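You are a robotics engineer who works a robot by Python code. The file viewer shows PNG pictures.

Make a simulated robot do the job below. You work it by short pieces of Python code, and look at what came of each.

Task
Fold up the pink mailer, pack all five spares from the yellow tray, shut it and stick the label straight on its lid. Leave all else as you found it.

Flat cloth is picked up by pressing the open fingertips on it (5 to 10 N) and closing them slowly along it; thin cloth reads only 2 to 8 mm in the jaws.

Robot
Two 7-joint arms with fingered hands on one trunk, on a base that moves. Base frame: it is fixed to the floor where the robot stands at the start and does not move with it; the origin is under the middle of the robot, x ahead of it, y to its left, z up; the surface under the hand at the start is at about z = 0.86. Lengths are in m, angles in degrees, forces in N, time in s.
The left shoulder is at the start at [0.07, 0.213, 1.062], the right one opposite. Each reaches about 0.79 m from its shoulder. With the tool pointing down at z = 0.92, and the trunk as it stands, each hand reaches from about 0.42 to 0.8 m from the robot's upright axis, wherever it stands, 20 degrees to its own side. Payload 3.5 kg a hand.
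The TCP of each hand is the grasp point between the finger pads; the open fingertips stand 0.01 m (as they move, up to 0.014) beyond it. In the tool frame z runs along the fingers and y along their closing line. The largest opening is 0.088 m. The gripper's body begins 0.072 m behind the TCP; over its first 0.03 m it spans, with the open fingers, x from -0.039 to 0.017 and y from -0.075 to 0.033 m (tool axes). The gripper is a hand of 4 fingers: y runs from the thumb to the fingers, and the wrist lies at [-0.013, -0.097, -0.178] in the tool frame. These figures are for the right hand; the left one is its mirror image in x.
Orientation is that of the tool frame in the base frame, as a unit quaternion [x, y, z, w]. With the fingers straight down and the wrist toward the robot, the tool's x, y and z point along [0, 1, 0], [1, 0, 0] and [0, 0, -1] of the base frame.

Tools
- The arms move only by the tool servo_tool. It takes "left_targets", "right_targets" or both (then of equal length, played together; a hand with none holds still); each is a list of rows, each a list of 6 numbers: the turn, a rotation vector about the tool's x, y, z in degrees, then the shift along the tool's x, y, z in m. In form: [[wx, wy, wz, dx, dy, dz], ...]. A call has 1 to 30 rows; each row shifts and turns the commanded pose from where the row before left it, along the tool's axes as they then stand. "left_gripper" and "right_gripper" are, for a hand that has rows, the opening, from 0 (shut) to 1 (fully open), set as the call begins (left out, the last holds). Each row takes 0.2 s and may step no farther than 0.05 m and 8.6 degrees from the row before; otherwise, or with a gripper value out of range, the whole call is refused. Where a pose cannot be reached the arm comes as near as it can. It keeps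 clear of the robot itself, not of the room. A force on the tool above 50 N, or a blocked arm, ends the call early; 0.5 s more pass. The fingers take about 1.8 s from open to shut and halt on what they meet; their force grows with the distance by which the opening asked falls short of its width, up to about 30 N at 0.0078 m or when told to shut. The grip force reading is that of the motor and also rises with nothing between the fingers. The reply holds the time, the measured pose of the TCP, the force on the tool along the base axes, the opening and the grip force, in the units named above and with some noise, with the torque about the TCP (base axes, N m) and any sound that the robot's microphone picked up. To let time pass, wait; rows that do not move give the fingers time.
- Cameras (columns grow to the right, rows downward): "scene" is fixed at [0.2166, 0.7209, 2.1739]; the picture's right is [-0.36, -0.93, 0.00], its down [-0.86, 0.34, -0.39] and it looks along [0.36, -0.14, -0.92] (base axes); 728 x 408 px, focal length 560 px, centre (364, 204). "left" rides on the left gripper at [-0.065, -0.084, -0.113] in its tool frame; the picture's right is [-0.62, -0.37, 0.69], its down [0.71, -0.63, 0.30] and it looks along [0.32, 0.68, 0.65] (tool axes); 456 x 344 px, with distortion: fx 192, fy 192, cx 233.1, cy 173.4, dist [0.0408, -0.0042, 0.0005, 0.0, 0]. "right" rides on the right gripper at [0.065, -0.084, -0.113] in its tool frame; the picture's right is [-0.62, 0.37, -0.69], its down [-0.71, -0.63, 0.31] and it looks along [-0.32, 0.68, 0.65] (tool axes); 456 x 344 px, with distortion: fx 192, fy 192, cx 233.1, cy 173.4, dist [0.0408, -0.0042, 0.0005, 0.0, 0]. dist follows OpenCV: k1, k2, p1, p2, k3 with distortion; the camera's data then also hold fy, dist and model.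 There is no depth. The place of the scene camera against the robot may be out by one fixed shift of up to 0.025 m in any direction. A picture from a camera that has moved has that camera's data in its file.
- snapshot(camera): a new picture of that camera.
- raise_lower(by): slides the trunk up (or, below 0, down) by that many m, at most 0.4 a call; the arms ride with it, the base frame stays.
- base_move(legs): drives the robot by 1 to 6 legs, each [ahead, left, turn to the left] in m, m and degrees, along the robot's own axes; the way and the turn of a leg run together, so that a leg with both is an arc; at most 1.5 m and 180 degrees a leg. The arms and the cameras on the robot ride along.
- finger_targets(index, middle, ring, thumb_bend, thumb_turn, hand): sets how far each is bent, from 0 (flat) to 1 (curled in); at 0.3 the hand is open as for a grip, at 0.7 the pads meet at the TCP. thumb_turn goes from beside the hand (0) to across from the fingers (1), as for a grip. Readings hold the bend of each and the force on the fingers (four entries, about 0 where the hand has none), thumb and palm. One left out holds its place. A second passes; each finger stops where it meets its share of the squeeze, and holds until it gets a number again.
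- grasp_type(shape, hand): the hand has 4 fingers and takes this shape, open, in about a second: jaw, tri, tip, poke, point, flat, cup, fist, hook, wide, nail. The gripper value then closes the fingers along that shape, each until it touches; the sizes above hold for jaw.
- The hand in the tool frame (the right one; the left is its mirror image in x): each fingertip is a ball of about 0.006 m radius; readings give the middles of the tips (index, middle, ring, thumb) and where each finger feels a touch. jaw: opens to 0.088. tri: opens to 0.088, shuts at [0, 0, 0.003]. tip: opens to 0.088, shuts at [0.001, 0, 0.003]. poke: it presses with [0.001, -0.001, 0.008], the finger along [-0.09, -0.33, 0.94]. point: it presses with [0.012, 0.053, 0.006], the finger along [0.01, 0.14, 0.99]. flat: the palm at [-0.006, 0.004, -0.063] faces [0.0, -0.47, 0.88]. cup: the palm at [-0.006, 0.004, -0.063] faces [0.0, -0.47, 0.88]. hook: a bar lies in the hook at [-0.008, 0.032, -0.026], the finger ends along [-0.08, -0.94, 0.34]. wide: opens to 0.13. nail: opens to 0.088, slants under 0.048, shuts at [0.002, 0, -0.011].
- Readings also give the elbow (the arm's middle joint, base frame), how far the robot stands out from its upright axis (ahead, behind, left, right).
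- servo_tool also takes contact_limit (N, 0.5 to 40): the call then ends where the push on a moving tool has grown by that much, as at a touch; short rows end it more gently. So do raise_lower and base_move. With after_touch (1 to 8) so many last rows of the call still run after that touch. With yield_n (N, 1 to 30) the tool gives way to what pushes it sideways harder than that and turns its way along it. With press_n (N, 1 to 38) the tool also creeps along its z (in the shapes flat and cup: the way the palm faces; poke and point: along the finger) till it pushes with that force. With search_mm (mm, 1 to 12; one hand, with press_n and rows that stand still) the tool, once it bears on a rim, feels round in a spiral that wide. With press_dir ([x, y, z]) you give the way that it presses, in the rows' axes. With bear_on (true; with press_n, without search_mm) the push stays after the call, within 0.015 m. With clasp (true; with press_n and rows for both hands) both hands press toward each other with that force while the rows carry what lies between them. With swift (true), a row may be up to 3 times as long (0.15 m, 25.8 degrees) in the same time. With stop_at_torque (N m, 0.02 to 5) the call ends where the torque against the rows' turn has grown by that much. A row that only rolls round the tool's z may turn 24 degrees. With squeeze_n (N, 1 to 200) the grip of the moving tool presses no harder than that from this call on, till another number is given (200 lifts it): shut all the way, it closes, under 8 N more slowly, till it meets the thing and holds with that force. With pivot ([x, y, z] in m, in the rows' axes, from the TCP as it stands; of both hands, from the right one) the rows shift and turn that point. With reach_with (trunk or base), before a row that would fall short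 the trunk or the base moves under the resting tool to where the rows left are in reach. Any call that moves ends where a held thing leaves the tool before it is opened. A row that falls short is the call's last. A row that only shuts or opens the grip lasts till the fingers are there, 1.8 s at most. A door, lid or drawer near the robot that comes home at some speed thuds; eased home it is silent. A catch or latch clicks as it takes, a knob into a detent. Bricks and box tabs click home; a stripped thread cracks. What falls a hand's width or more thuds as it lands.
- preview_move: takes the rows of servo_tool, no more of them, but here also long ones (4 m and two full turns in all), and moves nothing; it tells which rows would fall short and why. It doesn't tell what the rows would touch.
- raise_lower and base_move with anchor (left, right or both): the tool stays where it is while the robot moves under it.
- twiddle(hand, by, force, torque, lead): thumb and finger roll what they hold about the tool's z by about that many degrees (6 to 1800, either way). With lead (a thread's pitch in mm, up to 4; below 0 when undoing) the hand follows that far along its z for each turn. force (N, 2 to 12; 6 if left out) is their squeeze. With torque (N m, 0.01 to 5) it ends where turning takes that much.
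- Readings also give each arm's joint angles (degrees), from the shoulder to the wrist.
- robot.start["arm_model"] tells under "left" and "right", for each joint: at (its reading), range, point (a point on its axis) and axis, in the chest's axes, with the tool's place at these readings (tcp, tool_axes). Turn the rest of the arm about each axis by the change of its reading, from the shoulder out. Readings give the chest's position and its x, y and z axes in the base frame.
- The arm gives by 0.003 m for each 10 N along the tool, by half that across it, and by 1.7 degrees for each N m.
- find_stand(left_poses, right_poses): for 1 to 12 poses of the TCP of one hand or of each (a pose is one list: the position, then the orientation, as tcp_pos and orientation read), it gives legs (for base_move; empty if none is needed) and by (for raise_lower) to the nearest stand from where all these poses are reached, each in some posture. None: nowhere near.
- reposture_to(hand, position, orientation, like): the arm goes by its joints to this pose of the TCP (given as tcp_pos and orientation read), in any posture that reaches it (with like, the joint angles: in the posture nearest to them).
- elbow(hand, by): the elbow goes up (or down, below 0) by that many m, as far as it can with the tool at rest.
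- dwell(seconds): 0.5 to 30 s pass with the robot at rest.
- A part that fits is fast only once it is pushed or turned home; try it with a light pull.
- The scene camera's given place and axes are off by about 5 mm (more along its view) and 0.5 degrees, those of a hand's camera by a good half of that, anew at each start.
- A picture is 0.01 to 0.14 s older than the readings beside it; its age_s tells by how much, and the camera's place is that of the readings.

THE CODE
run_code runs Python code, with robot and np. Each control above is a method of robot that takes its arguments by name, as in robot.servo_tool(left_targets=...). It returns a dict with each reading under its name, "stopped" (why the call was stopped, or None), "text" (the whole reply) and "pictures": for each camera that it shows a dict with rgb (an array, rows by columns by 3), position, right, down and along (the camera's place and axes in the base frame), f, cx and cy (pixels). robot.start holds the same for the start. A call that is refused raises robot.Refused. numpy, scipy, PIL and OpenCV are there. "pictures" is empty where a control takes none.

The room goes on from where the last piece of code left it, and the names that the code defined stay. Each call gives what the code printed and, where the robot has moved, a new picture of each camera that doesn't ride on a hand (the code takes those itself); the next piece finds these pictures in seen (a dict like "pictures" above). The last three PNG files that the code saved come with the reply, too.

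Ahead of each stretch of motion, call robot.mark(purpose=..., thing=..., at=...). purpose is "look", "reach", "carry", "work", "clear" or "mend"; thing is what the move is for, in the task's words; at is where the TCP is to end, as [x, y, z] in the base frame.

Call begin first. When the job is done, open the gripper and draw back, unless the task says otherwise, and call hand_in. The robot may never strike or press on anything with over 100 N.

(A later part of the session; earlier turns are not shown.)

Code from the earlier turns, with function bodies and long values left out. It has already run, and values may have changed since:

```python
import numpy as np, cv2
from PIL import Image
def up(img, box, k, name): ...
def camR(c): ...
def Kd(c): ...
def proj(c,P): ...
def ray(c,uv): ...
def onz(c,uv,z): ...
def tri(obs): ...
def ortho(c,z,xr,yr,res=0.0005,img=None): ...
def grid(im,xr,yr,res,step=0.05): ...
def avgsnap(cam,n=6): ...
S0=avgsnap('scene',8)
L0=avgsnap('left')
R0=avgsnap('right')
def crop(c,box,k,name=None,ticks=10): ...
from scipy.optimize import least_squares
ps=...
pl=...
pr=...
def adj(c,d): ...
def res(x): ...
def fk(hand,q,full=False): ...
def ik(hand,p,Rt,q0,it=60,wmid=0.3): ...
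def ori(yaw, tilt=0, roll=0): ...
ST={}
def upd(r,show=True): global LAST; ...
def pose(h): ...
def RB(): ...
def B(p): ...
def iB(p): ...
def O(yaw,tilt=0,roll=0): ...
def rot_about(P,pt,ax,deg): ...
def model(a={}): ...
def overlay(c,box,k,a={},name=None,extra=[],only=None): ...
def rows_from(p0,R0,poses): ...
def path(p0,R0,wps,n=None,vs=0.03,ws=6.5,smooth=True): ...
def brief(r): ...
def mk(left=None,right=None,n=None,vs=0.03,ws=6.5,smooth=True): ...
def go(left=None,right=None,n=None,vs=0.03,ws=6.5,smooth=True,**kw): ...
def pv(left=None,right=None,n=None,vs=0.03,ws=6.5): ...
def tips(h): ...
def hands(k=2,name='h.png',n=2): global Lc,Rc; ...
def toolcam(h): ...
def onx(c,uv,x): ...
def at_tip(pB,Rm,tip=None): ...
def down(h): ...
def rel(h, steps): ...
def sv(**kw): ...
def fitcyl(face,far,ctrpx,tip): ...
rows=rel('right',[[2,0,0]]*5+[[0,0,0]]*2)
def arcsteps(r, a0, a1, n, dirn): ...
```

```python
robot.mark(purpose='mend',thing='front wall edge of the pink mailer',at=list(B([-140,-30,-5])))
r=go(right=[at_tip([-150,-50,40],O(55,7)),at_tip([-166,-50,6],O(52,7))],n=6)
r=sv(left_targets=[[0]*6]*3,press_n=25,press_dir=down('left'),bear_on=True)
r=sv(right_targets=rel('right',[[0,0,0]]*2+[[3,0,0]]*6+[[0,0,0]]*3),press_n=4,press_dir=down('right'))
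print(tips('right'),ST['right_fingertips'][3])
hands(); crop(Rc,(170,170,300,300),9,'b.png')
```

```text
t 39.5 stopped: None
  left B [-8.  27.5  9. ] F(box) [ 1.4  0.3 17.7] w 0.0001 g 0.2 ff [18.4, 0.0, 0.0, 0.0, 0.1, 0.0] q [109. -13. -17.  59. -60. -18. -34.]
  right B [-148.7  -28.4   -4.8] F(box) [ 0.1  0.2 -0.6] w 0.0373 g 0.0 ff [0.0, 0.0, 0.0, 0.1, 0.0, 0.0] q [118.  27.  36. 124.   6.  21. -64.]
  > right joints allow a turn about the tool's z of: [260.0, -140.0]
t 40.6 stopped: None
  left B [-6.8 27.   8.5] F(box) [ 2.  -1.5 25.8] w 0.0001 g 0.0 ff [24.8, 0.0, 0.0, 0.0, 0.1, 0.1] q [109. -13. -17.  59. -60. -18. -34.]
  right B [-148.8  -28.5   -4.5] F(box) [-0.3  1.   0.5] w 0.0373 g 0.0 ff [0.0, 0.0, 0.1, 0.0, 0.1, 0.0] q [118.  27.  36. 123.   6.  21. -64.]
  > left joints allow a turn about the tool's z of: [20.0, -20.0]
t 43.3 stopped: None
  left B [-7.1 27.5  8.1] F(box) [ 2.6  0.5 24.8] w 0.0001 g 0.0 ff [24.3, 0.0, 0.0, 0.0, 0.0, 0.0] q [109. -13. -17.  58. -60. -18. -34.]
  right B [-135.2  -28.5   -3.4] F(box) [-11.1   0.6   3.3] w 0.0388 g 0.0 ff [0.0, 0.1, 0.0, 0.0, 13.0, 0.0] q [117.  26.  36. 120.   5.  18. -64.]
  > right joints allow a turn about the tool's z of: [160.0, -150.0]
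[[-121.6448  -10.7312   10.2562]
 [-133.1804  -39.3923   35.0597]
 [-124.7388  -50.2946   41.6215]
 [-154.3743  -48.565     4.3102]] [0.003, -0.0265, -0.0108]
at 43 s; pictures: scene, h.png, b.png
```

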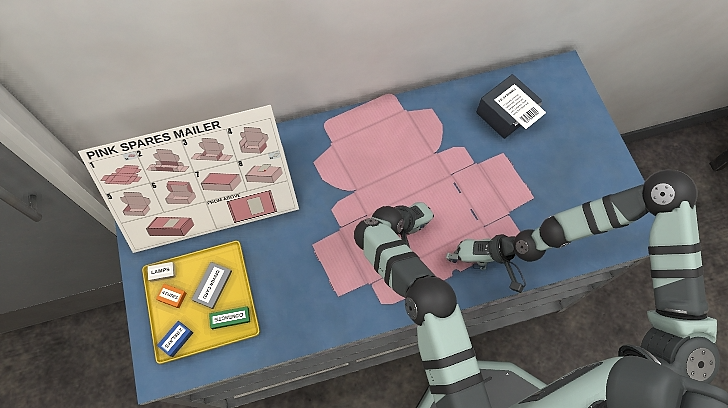

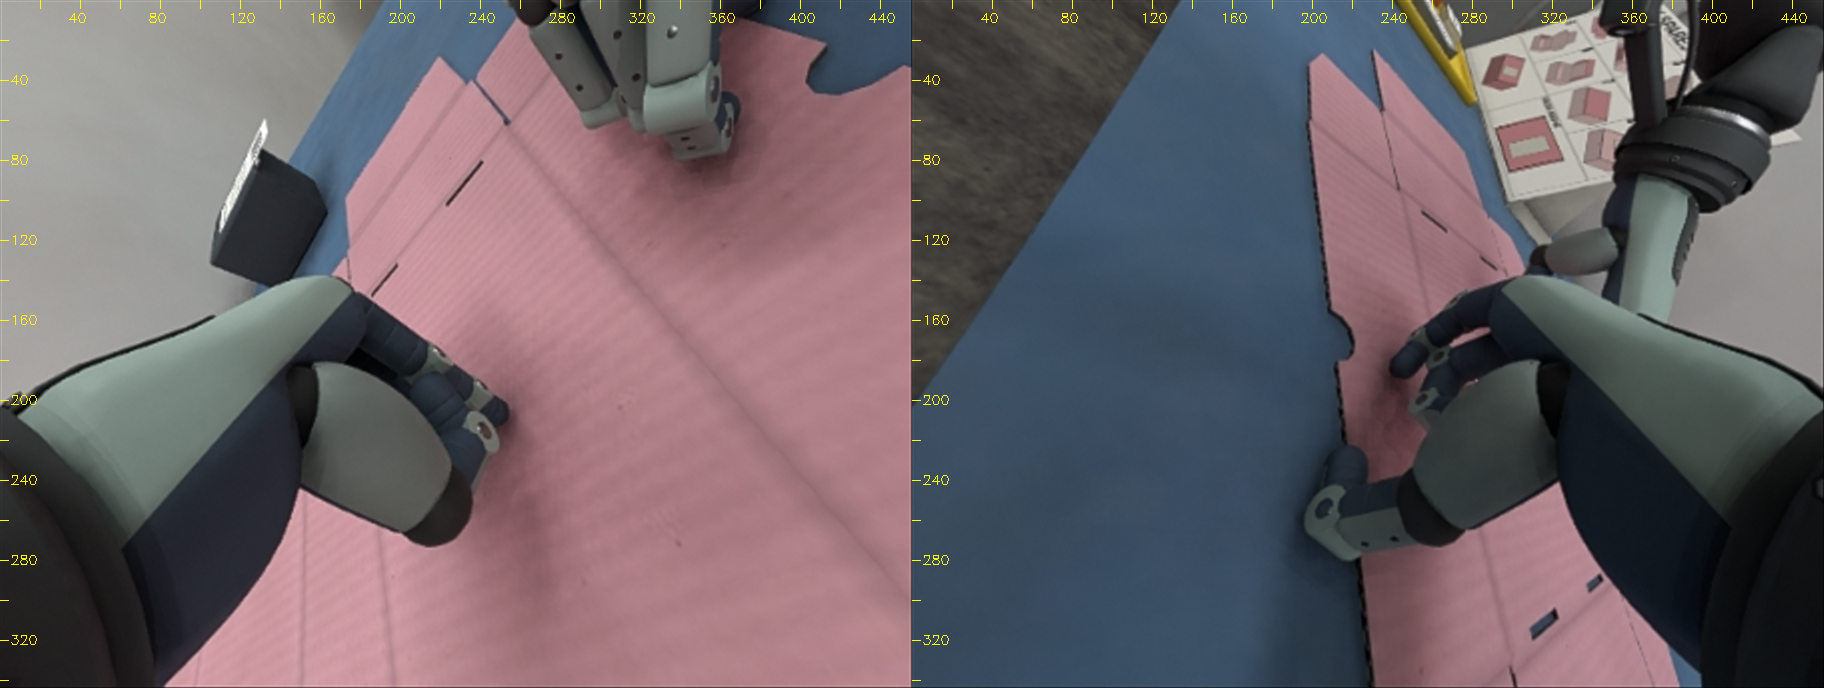

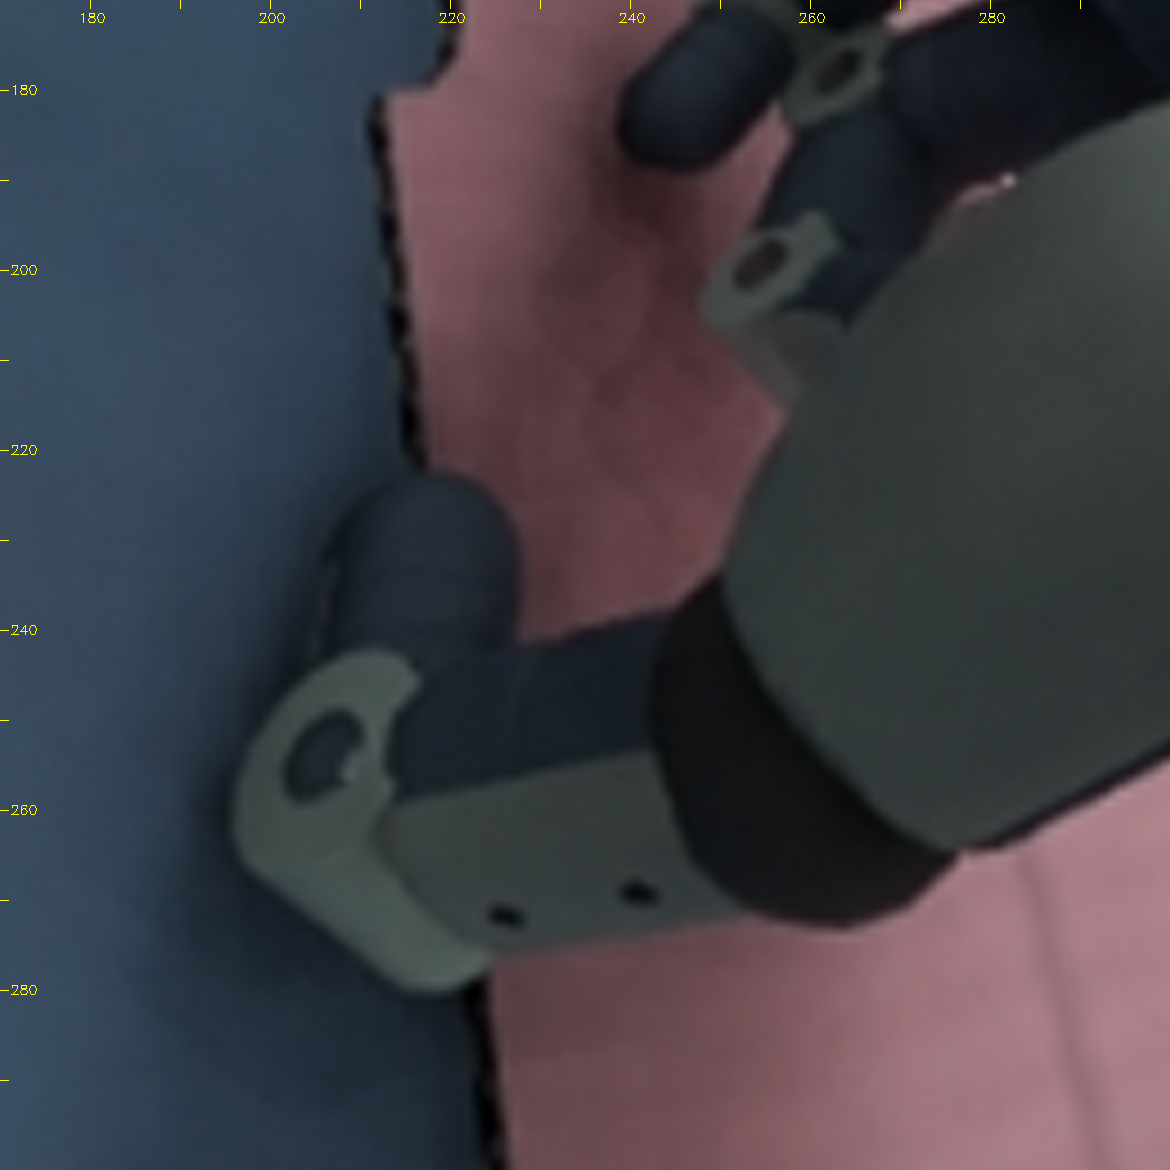

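```python
robot.mark(purpose='work',thing='fold up the front wall of the pink mailer',at=list(B([-90,-27,62])))
r=sv(right_targets=rel('right',[[0,0,2]]+arcsteps(66.,0,10,3,(-1,0))+[[0,0,0]]*3))
print(tips('right'),ST['right_fingertips'][3])
hands(); crop(Rc,(170,170,300,300),9,'b.png')
```

```text
t 45.2 stopped: None
  left B [-6.9 27.4  8. ] F(box) [ 1.7  0.1 23.9] w 0.0001 g 0.0 ff [24.5, 0.0, 0.0, 0.1, 0.0, 0.0] q [109. -13. -17.  58. -60. -18. -34.]
  right B [-136.2  -28.7    6. ] F(box) [-13.2  -1.6  -0.4] w 0.0378 g 0.0 ff [0.1, 0.0, 0.0, 0.0, 12.4, 0.0] q [120.  26.  37. 121.   6.  17. -62.]
  > right joints allow a turn about the tool's z of: [160.0, -150.0]
[[-122.5063  -11.0283   19.6122]
 [-134.2497  -39.5535   44.4748]
 [-125.8909  -50.5146   51.0446]
 [-153.9618  -47.8707   14.2374]] [0.0022, -0.0249, -0.0111]
at 45 s; pictures: scene, h.png, b.png
```

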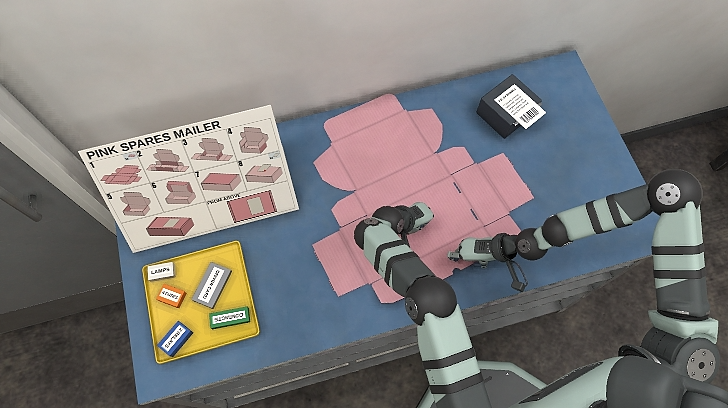

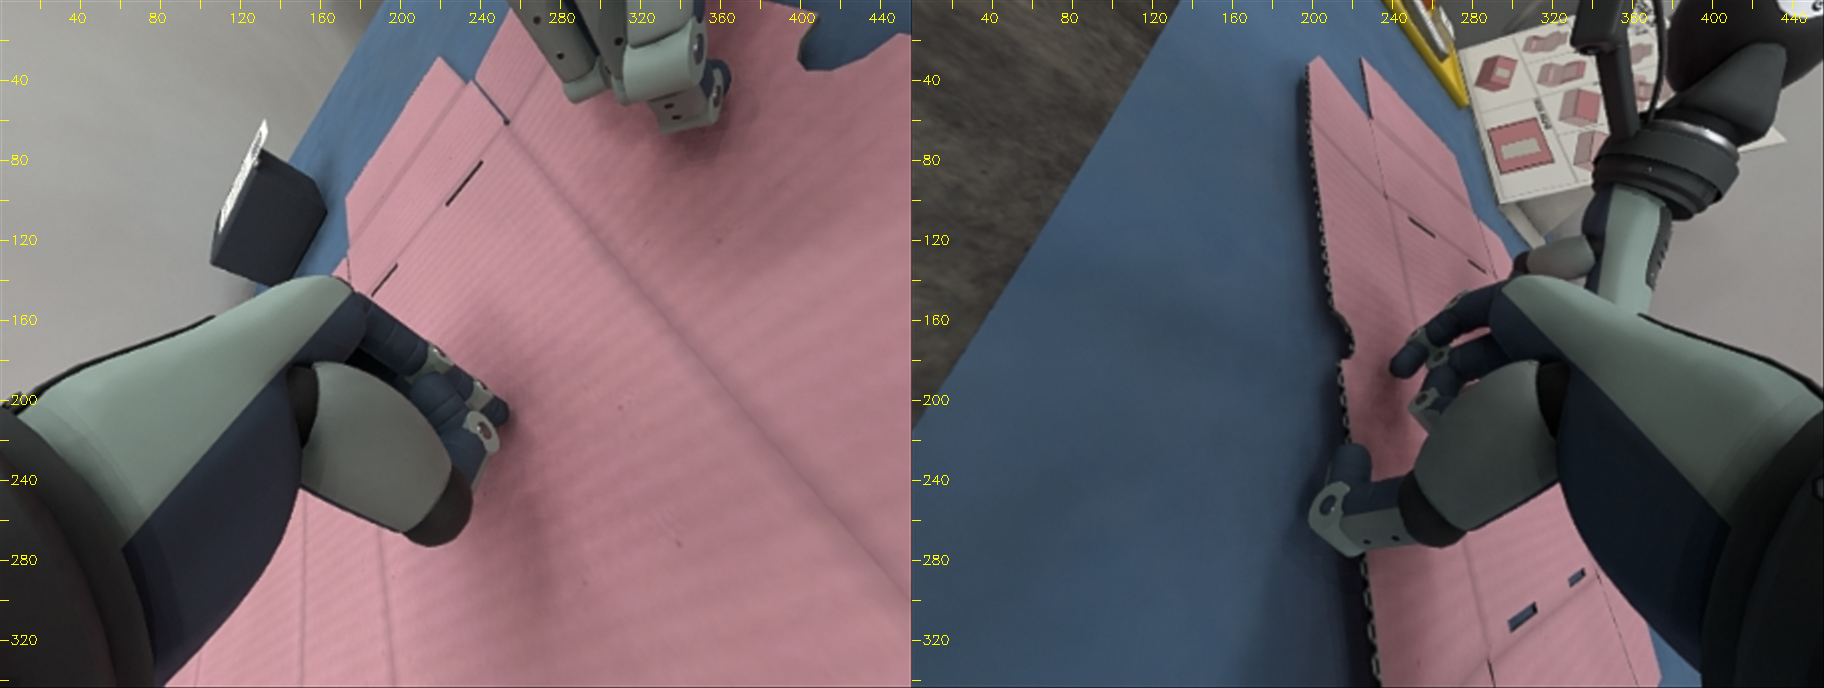

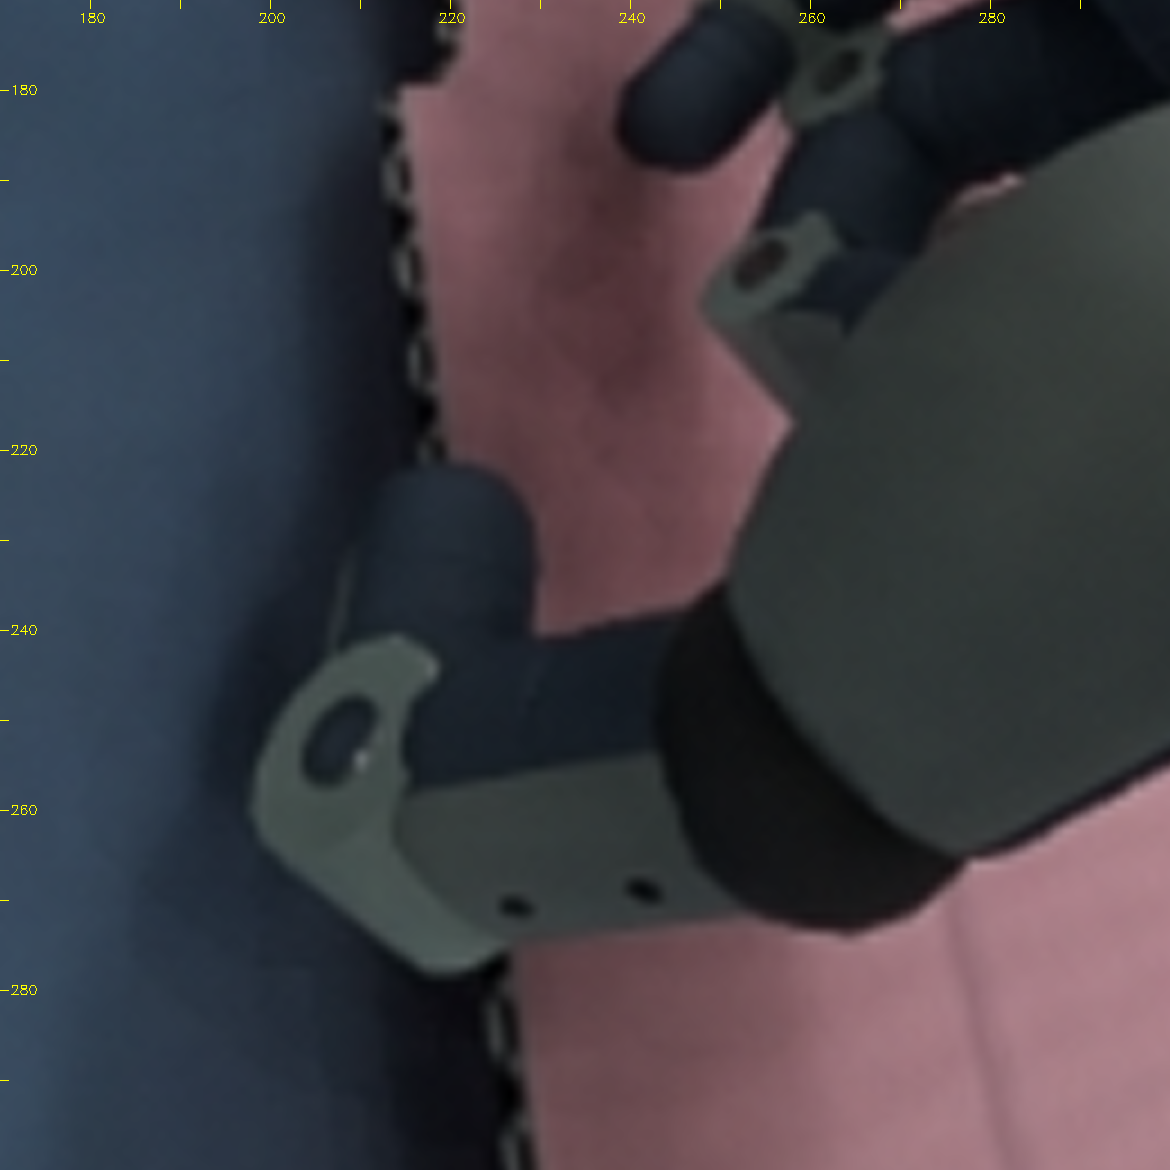

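```python
def ft(h,ang,dirn):
    F=np.array(ST[h+'_ft_force'])@RB(); d=np.array([dirn[0],dirn[1],0.]); a=np.radians(ang); z=np.array([0,0,1.])
    print('radial %.1f tangential %.1f'%(F@(np.cos(a)*d+np.sin(a)*z),F@(-np.sin(a)*d+np.cos(a)*z)))
r=sv(right_targets=rel('right',arcsteps(66.,10,22,3,(-1,0))+[[0,0,0]]*3))
t=tips('right')[3]; print(t,ST['right_fingertips'][3]); a=np.degrees(np.arcsin((t[2]-4)/73)); print(a); ft('right',a,(-1,0))
hands(); crop(Rc,(170,170,300,300),9,'b.png')
```

```text
t 46.9 stopped: None
  left B [-6.8 27.   8. ] F(box) [ 0.8 -0.6 25.3] w 0.0001 g 0.1 ff [25.1, 0.0, 0.0, 0.1, 0.1, 0.0] q [109. -13. -17.  59. -60. -18. -34.]
  right B [-126.4  -30.5   19.7] F(box) [ 0.5 -1.   0.1] w 0.0369 g 0.0 ff [0.0, 0.1, 0.0, 0.1, 0.1, 0.1] q [122.  26.  37. 120.   7.  15. -61.]
  > right joints allow a turn about the tool's z of: [140.0, -150.0]
[-143.1812  -50.3988   28.0789] [0.001, -0.0249, -0.0114]
19.259529402332262
radial -0.5 tangential 0.3
at 47 s; pictures: scene, h.png, b.png
```

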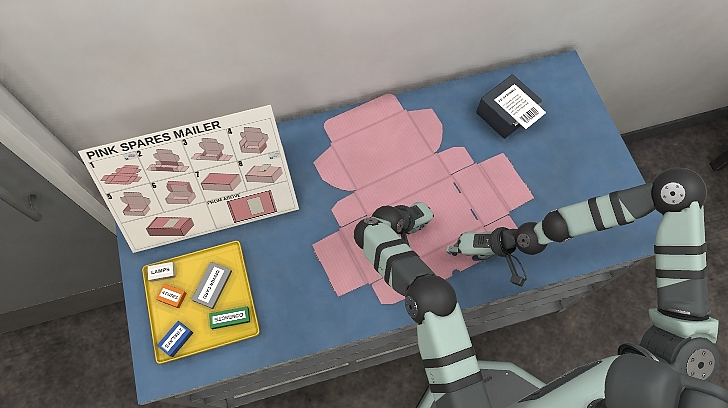

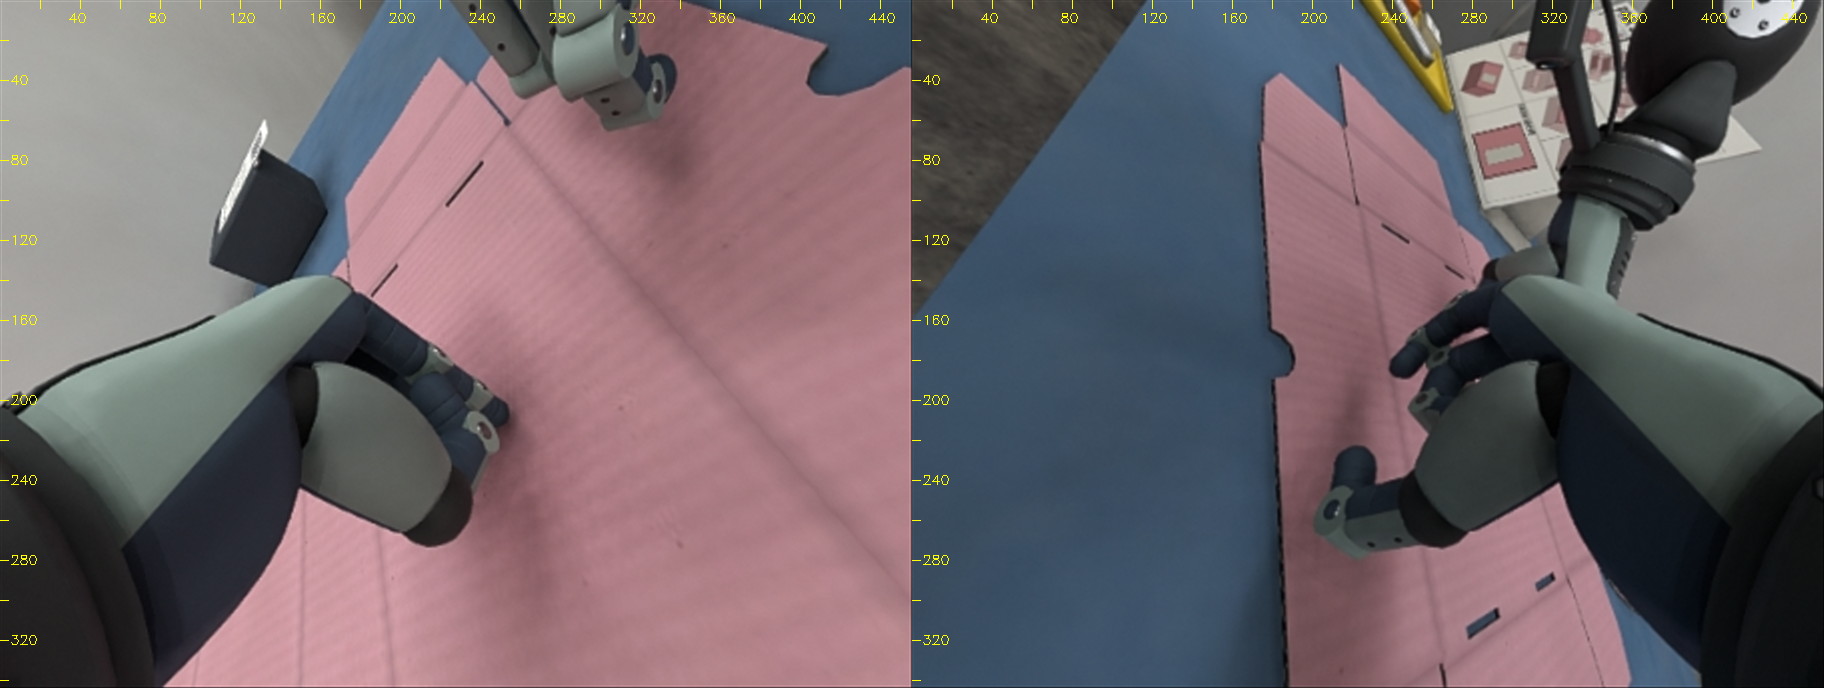

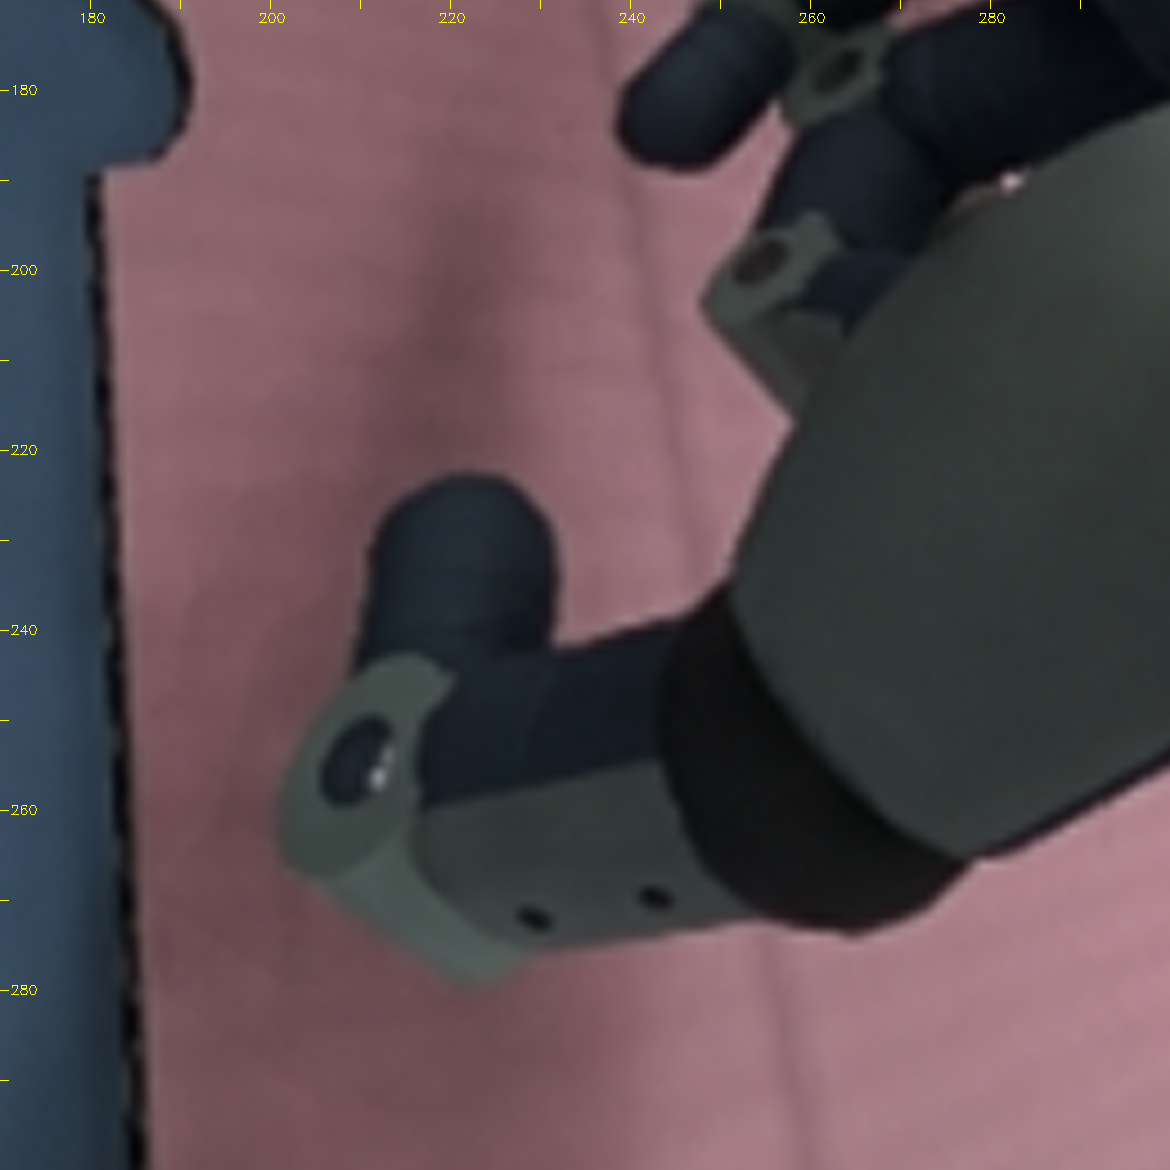

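```python
robot.mark(purpose='reach',thing='pink mailer, to slide it to the bench edge',at=list(B([-22,-20,40])))
Lw=[(B([-8,45,45]),O(-78)),(B([30,290,110]),O(-60))]
Rw=[(B([-120,-50,50]),O(45,3)),(B([-60,-100,60]),O(25,0))]
pv(Lw,Rw)
r=go(Lw,Rw)
upd(robot.grasp_type(shape='jaw',hand='right'),False)
upd(robot.grasp_type(shape='flat',hand='left'),False)
print(ST['left_fingertips'],ST['left_bend'],ST['right_fingertips'])
r=upd(robot.base_move(legs=[[-0.085,0.086,-10.6]]),False); brief(r); print(ST['robot x, y, heading'],ST['chest position'])
hands(); S2=avgsnap('scene',4)
```

```text
rows 11
every row is in reach
left fingertips at the last pose, as now bent (base frame): [[0.613, 0.67, 0.959], [0.616, 0.68, 1.002], [0.626, 0.69, 1.008], [0.606, 0.672, 0.997]]
right fingertips at the last pose, as now bent (base frame): [[0.581, 0.289, 0.936], [0.562, 0.268, 0.965], [0.566, 0.255, 0.971], [0.538, 0.265, 0.936]]
t 50.1 stopped: None
  left B [ 28.7 293.8  99.2] F(box) [0.6 0.2 1.9] w 0.0001 g 0.0 ff [0.0, 0.0, 0.1, 0.1, 0.0, 0.0] q [115.  19. -20.  47. -68. -38. -28.]
  right B [-58.3 -97.1  61.7] F(box) [-0.5  0.2  0.7] w 0.0369 g 0.1 ff [0.1, 0.0, 0.0, 0.1, 0.1, 0.0] q [131.  24.  36. 112.  25.   8. -33.]
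  > left joints allow a turn about the tool's z of: [20.0, -90.0]
  > right joints allow a turn about the tool's z of: [110.0, -210.0]
[[-0.0079, 0.0787, -0.0173], [0.009, 0.0874, -0.0151], [0.027, 0.074, -0.0119], [-0.0374, 0.0456, -0.0392]] [0.02, 0.02, 0.08, 0.74, 0.23] [[0.0057, 0.0483, 0.0033], [-0.009, 0.0487, 0.0034], [-0.0226, 0.051, 0.0007], [-0.0003, -0.0512, 0.0012]]
t 54.0 stopped: None
  left B [ -6.3 268.1  99.8] F(box) [ 0.3  1.2 -0.8] w 0.0001 g 0.1 ff [0.0, 0.0, 0.0, 0.1, 0.1, 0.0] q [115.  19. -21.  47. -67. -38. -28.]
  right B [-165.9  -99.9   61.4] F(box) [-0.6 -0.2  0.5] w 0.0818 g 0.0 ff [0.1, 0.0, 0.0, 0.0, 0.1, 0.0] q [131.  24.  36. 113.  25.   8. -33.]
[-0.0549, 0.4206, -5.3] [-0.0518, 0.4186, 1.1339]
at 55 s; pictures: scene, h.png
```

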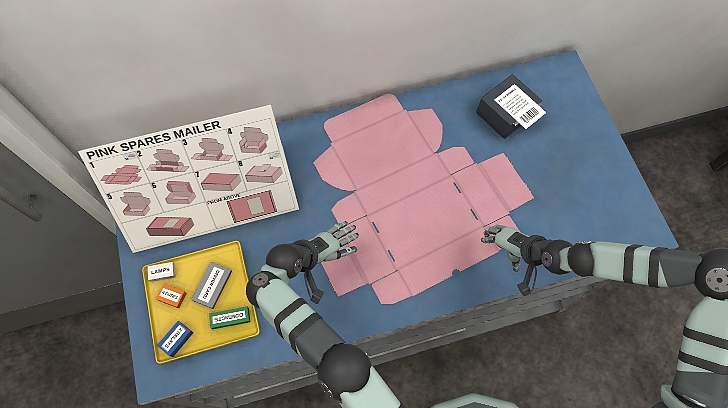

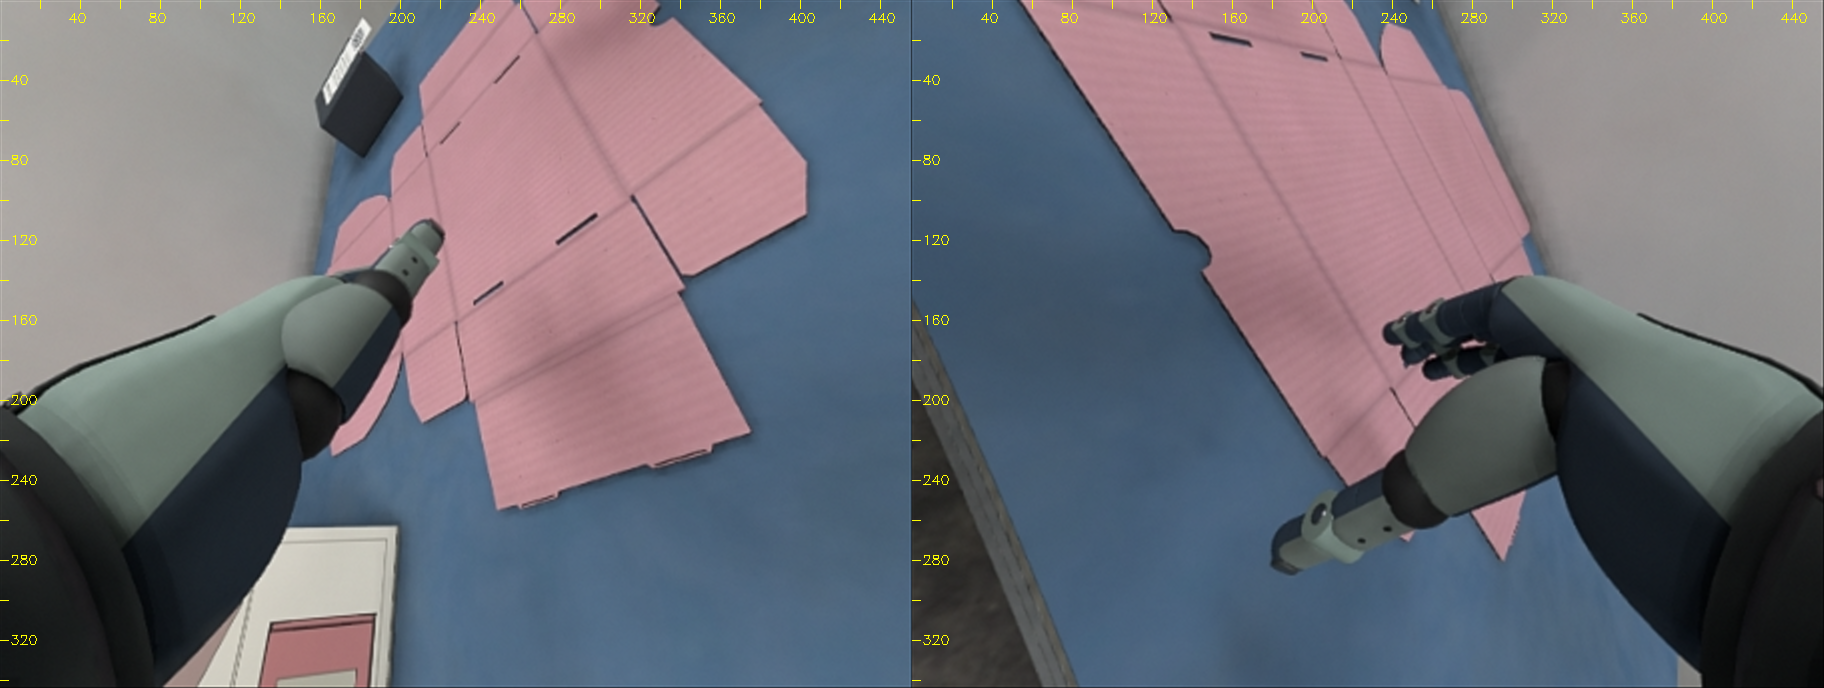

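```python
L2,R2=Lc,Rc
overlay(L2,(190,10,420,270),5,name='a.png')
xr=(0.28,0.75); yr=(0.05,0.75)
a=grid(ortho(R2,0.861,xr,yr,0.0005),xr,yr,0.0005); Image.fromarray(a).save('b.png')
overlay(R2,(0,0,330,344),4,name='c.png')
```

```text
at 55 s; pictures: a.png, b.png, c.png
```

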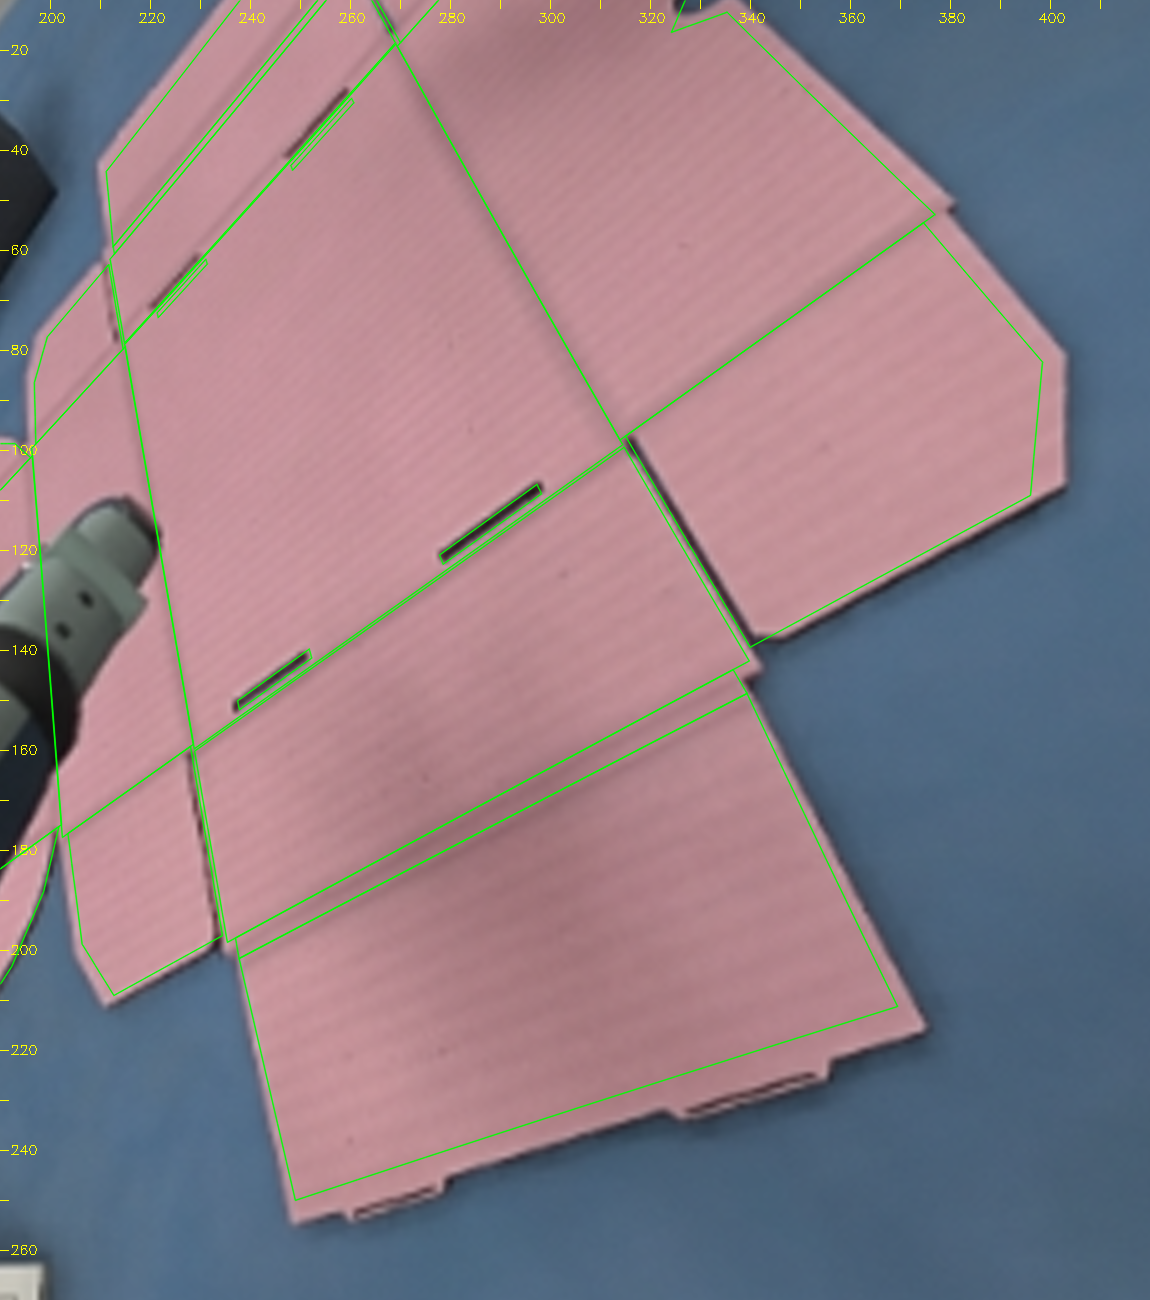

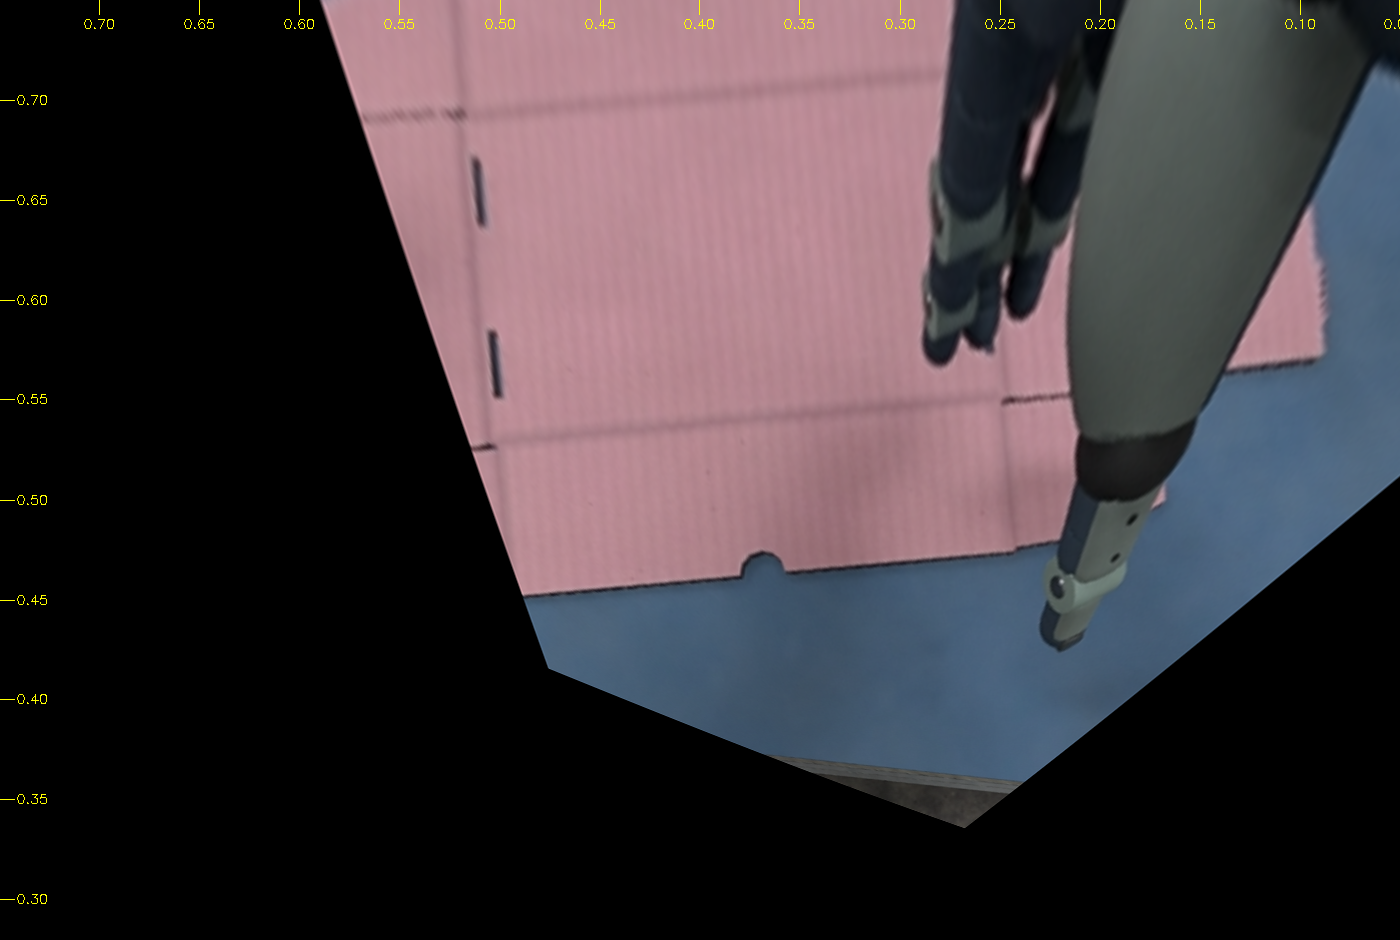

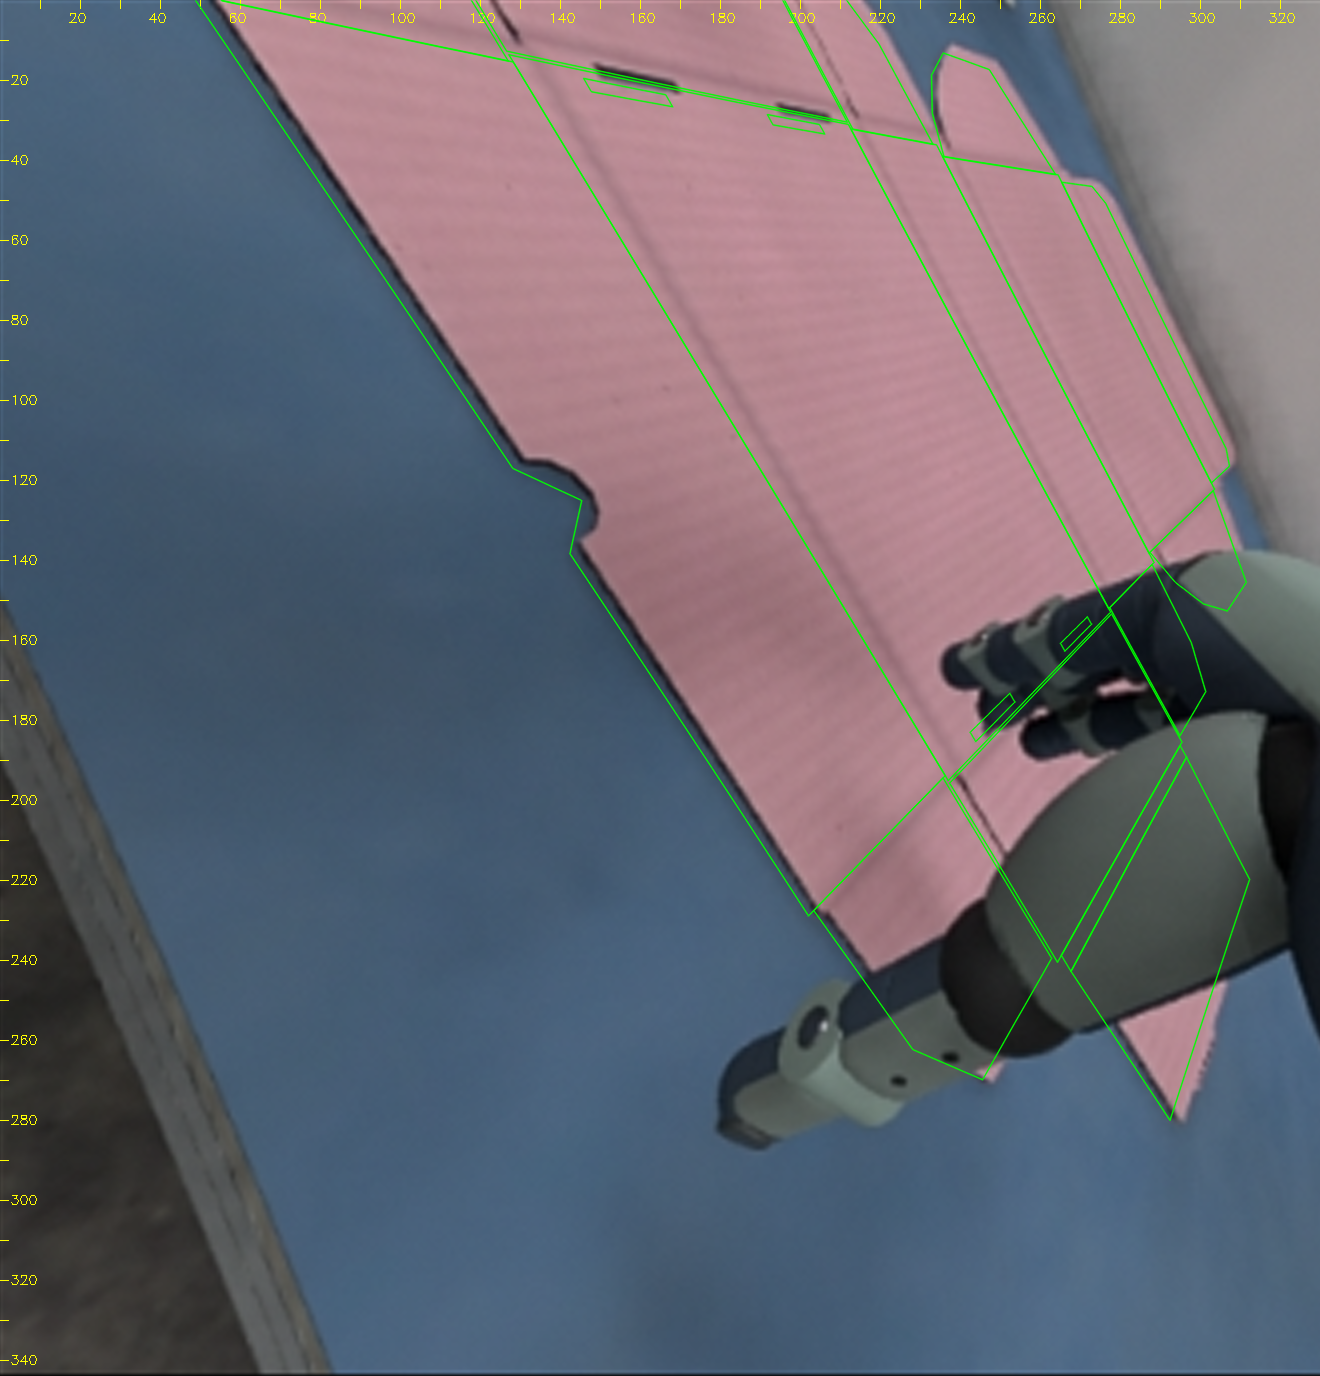

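```python
pl2=dict(sLFn=(541,488),sLFf=(440,557),sLRn=(310,655),sLRf=(235,707),cLF=(630,437),cLR=(188,752),iLn=(927,1027),iLf=(291,1224),eLF1=(1068,487),eLF2=(1066,353),eLR1=(107,1007),eLR2=(75,955),fL=(957,207),sRFn=(348,90),sRFf=(285,157),sRRn=(200,255),sRRf=(151,309),iRf=(98,165),oLn=(763,668),oLf=(224,955))
pr2=dict(sLFn=(594,68),sLFf=(680,89),sLRn=(777,107),sLRf=(831,120),cLF=(519,41),cLR=(857,118),nL=(526,456),nR=(582,539),cRF=(958,777),iRn=(1183,1121),dL1=(998,62),dL2=(950,43),lLn=(950,150))
ps['iLf']=(71,956); ps['eLR1']=(187,745); ps['eLR2']=(226,697)
pl_=dict(pl); pl_.pop('iLn')
OB=[(0,k,np.array(v)/6+[300,85]) for k,v in ps.items()]+[(1,k,np.array(v)/6+[190,0]) for k,v in pl_.items()]+[(2,k,np.array(v)/6) for k,v in pr.items()]+[(3,k,np.array(v)/5+[190,10]) for k,v in pl2.items()]+[(4,k,np.array(v)/4) for k,v in pr2.items()]
dn=dict(s1=58,s2=25.5,sv=119,cu=81,cv=123,iu=73,iv=278,e1u=134,e1v=196,e2u=148,e2v=171,fu=153,fv=121,nv=11.5,d1=275,d2=219,dv=179,lf=305,lv=115,ln=154,ou=81,ov=199)
def pt(k,D):
    sg=1 if 'L' in k[1:2] else -1
    if k[0]=='s': u={'Rf':D['s1'],'Rn':D['s2'],'Ff':-D['s2'],'Fn':-D['s1']}[k[2:]]; return u,sg*D['sv']
    if k[0]=='c': return (D['cu'] if k[2]=='R' else -D['cu']),sg*D['cv']
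    if k[0]=='i': return (D['iu'] if k[2]=='f' else -D['iu']),sg*D['iv']
    if k[0]=='o': return (D['ou'] if k[2]=='f' else -D['ou']),sg*D['ov']
    if k[0]=='e': return (1 if k[2]=='R' else -1)*D['e%su'%k[3]],sg*D['e%sv'%k[3]]
    if k[0]=='f': return -D['fu'],sg*D['fv']
    if k[0]=='n': return -D['fu'],sg*D['nv']
    if k[0]=='d': return D['d'+k[2]],sg*D['dv']
    if k[0]=='l': return D['l'+k[2]],sg*D['lv']
cams=[S0,L0,R0,L2,R2]
def res(x):
    cs=[adj(c,x[6*i:6*i+6]) for i,c in enumerate(cams)]; D=dict(zip(dn,x[37:])); r=[]
    for i,k,uv in OB:
        px,py,ya=x[30:33] if i<3 else x[30:33]+x[33:36]
        u,v=np.array(pt(k,D))/1000; Pw=[px+u*np.cos(ya)-v*np.sin(ya),py+u*np.sin(ya)+v*np.cos(ya),x[36]]
        r+=list((proj(cs[i],Pw)[0]-uv)/0.35)
    r+=list(x[0:3]/0.014)+list(x[3:6]/0.006)
    for i in range(1,5): r+=list(x[6*i:6*i+3]/0.002)+list(x[6*i+3:6*i+6]/0.005)
    r+=[(x[33]-0.0012)/0.0005,x[34]/0.0005,(x[35]-0.004)/0.002,(x[36]-0.8625)/0.001]
    return np.array(r)
o=least_squares(res,np.r_[np.zeros(30),0.609,0.38,0.09,0,0,0,0.863,list(dn.values())],loss='soft_l1'); x=o.x
print(x[:30].reshape(5,6),x[30:37],np.degrees(x[32]+x[35]),np.sqrt(np.mean(o.fun**2)))
print({k:round(v,1) for k,v in zip(dn,x[37:])}); dS=x[:6].copy()
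Sc=adj(S0,dS)
e=onz(Sc,[(678.3,245.8),(480+30/6,220+505/6),(138.5,405)],0.8605); print(e,np.degrees(np.arctan2(e[0,0]-e[2,0],e[2,1]-e[0,1])))
print(onz(adj(R2,x[24:30]),[(0,151),(83,344)],0.8605))
```

```text
[[-0.017  -0.006   0.0206 -0.0005  0.0033 -0.0066]
 [ 0.0007  0.0022 -0.0005  0.005   0.0026  0.0042]
 [-0.0002 -0.0022 -0.0009 -0.0031 -0.0002  0.0048]
 [ 0.0021  0.     -0.0012  0.0034 -0.0001 -0.0003]
 [-0.0033  0.0001 -0.0019 -0.0002 -0.001   0.0025]] [ 0.6108  0.382   0.0896  0.0012 -0.      0.0043  0.8642] 5.382104669237549 0.7472133701435413
{'s1': np.float64(58.4), 's2': np.float64(25.5), 'sv': np.float64(120.0), 'cu': np.float64(81.7), 'cv': np.float64(124.0), 'iu': np.float64(74.0), 'iv': np.float64(281.8), 'e1u': np.float64(136.9), 'e1v': np.float64(198.7), 'e2u': np.float64(149.9), 'e2v': np.float64(173.2), 'fu': np.float64(155.1), 'fv': np.float64(122.6), 'nv': np.float64(11.3), 'd1': np.float64(280.8), 'd2': np.float64(222.8), 'dv': np.float64(182.0), 'lf': np.float64(310.5), 'lv': np.float64(116.4), 'ln': np.float64(156.9), 'ou': np.float64(81.2), 'ov': np.float64(202.7)}
[[ 0.3176 -0.181   0.8605]
 [ 0.3642  0.3343  0.8605]
 [ 0.4468  1.1581  0.8605]] -5.510821485604704
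[[0.3691 0.3661 0.8605]
 [0.356  0.2385 0.8605]]
at 55 s; pictures: none, as the robot has not moved
```

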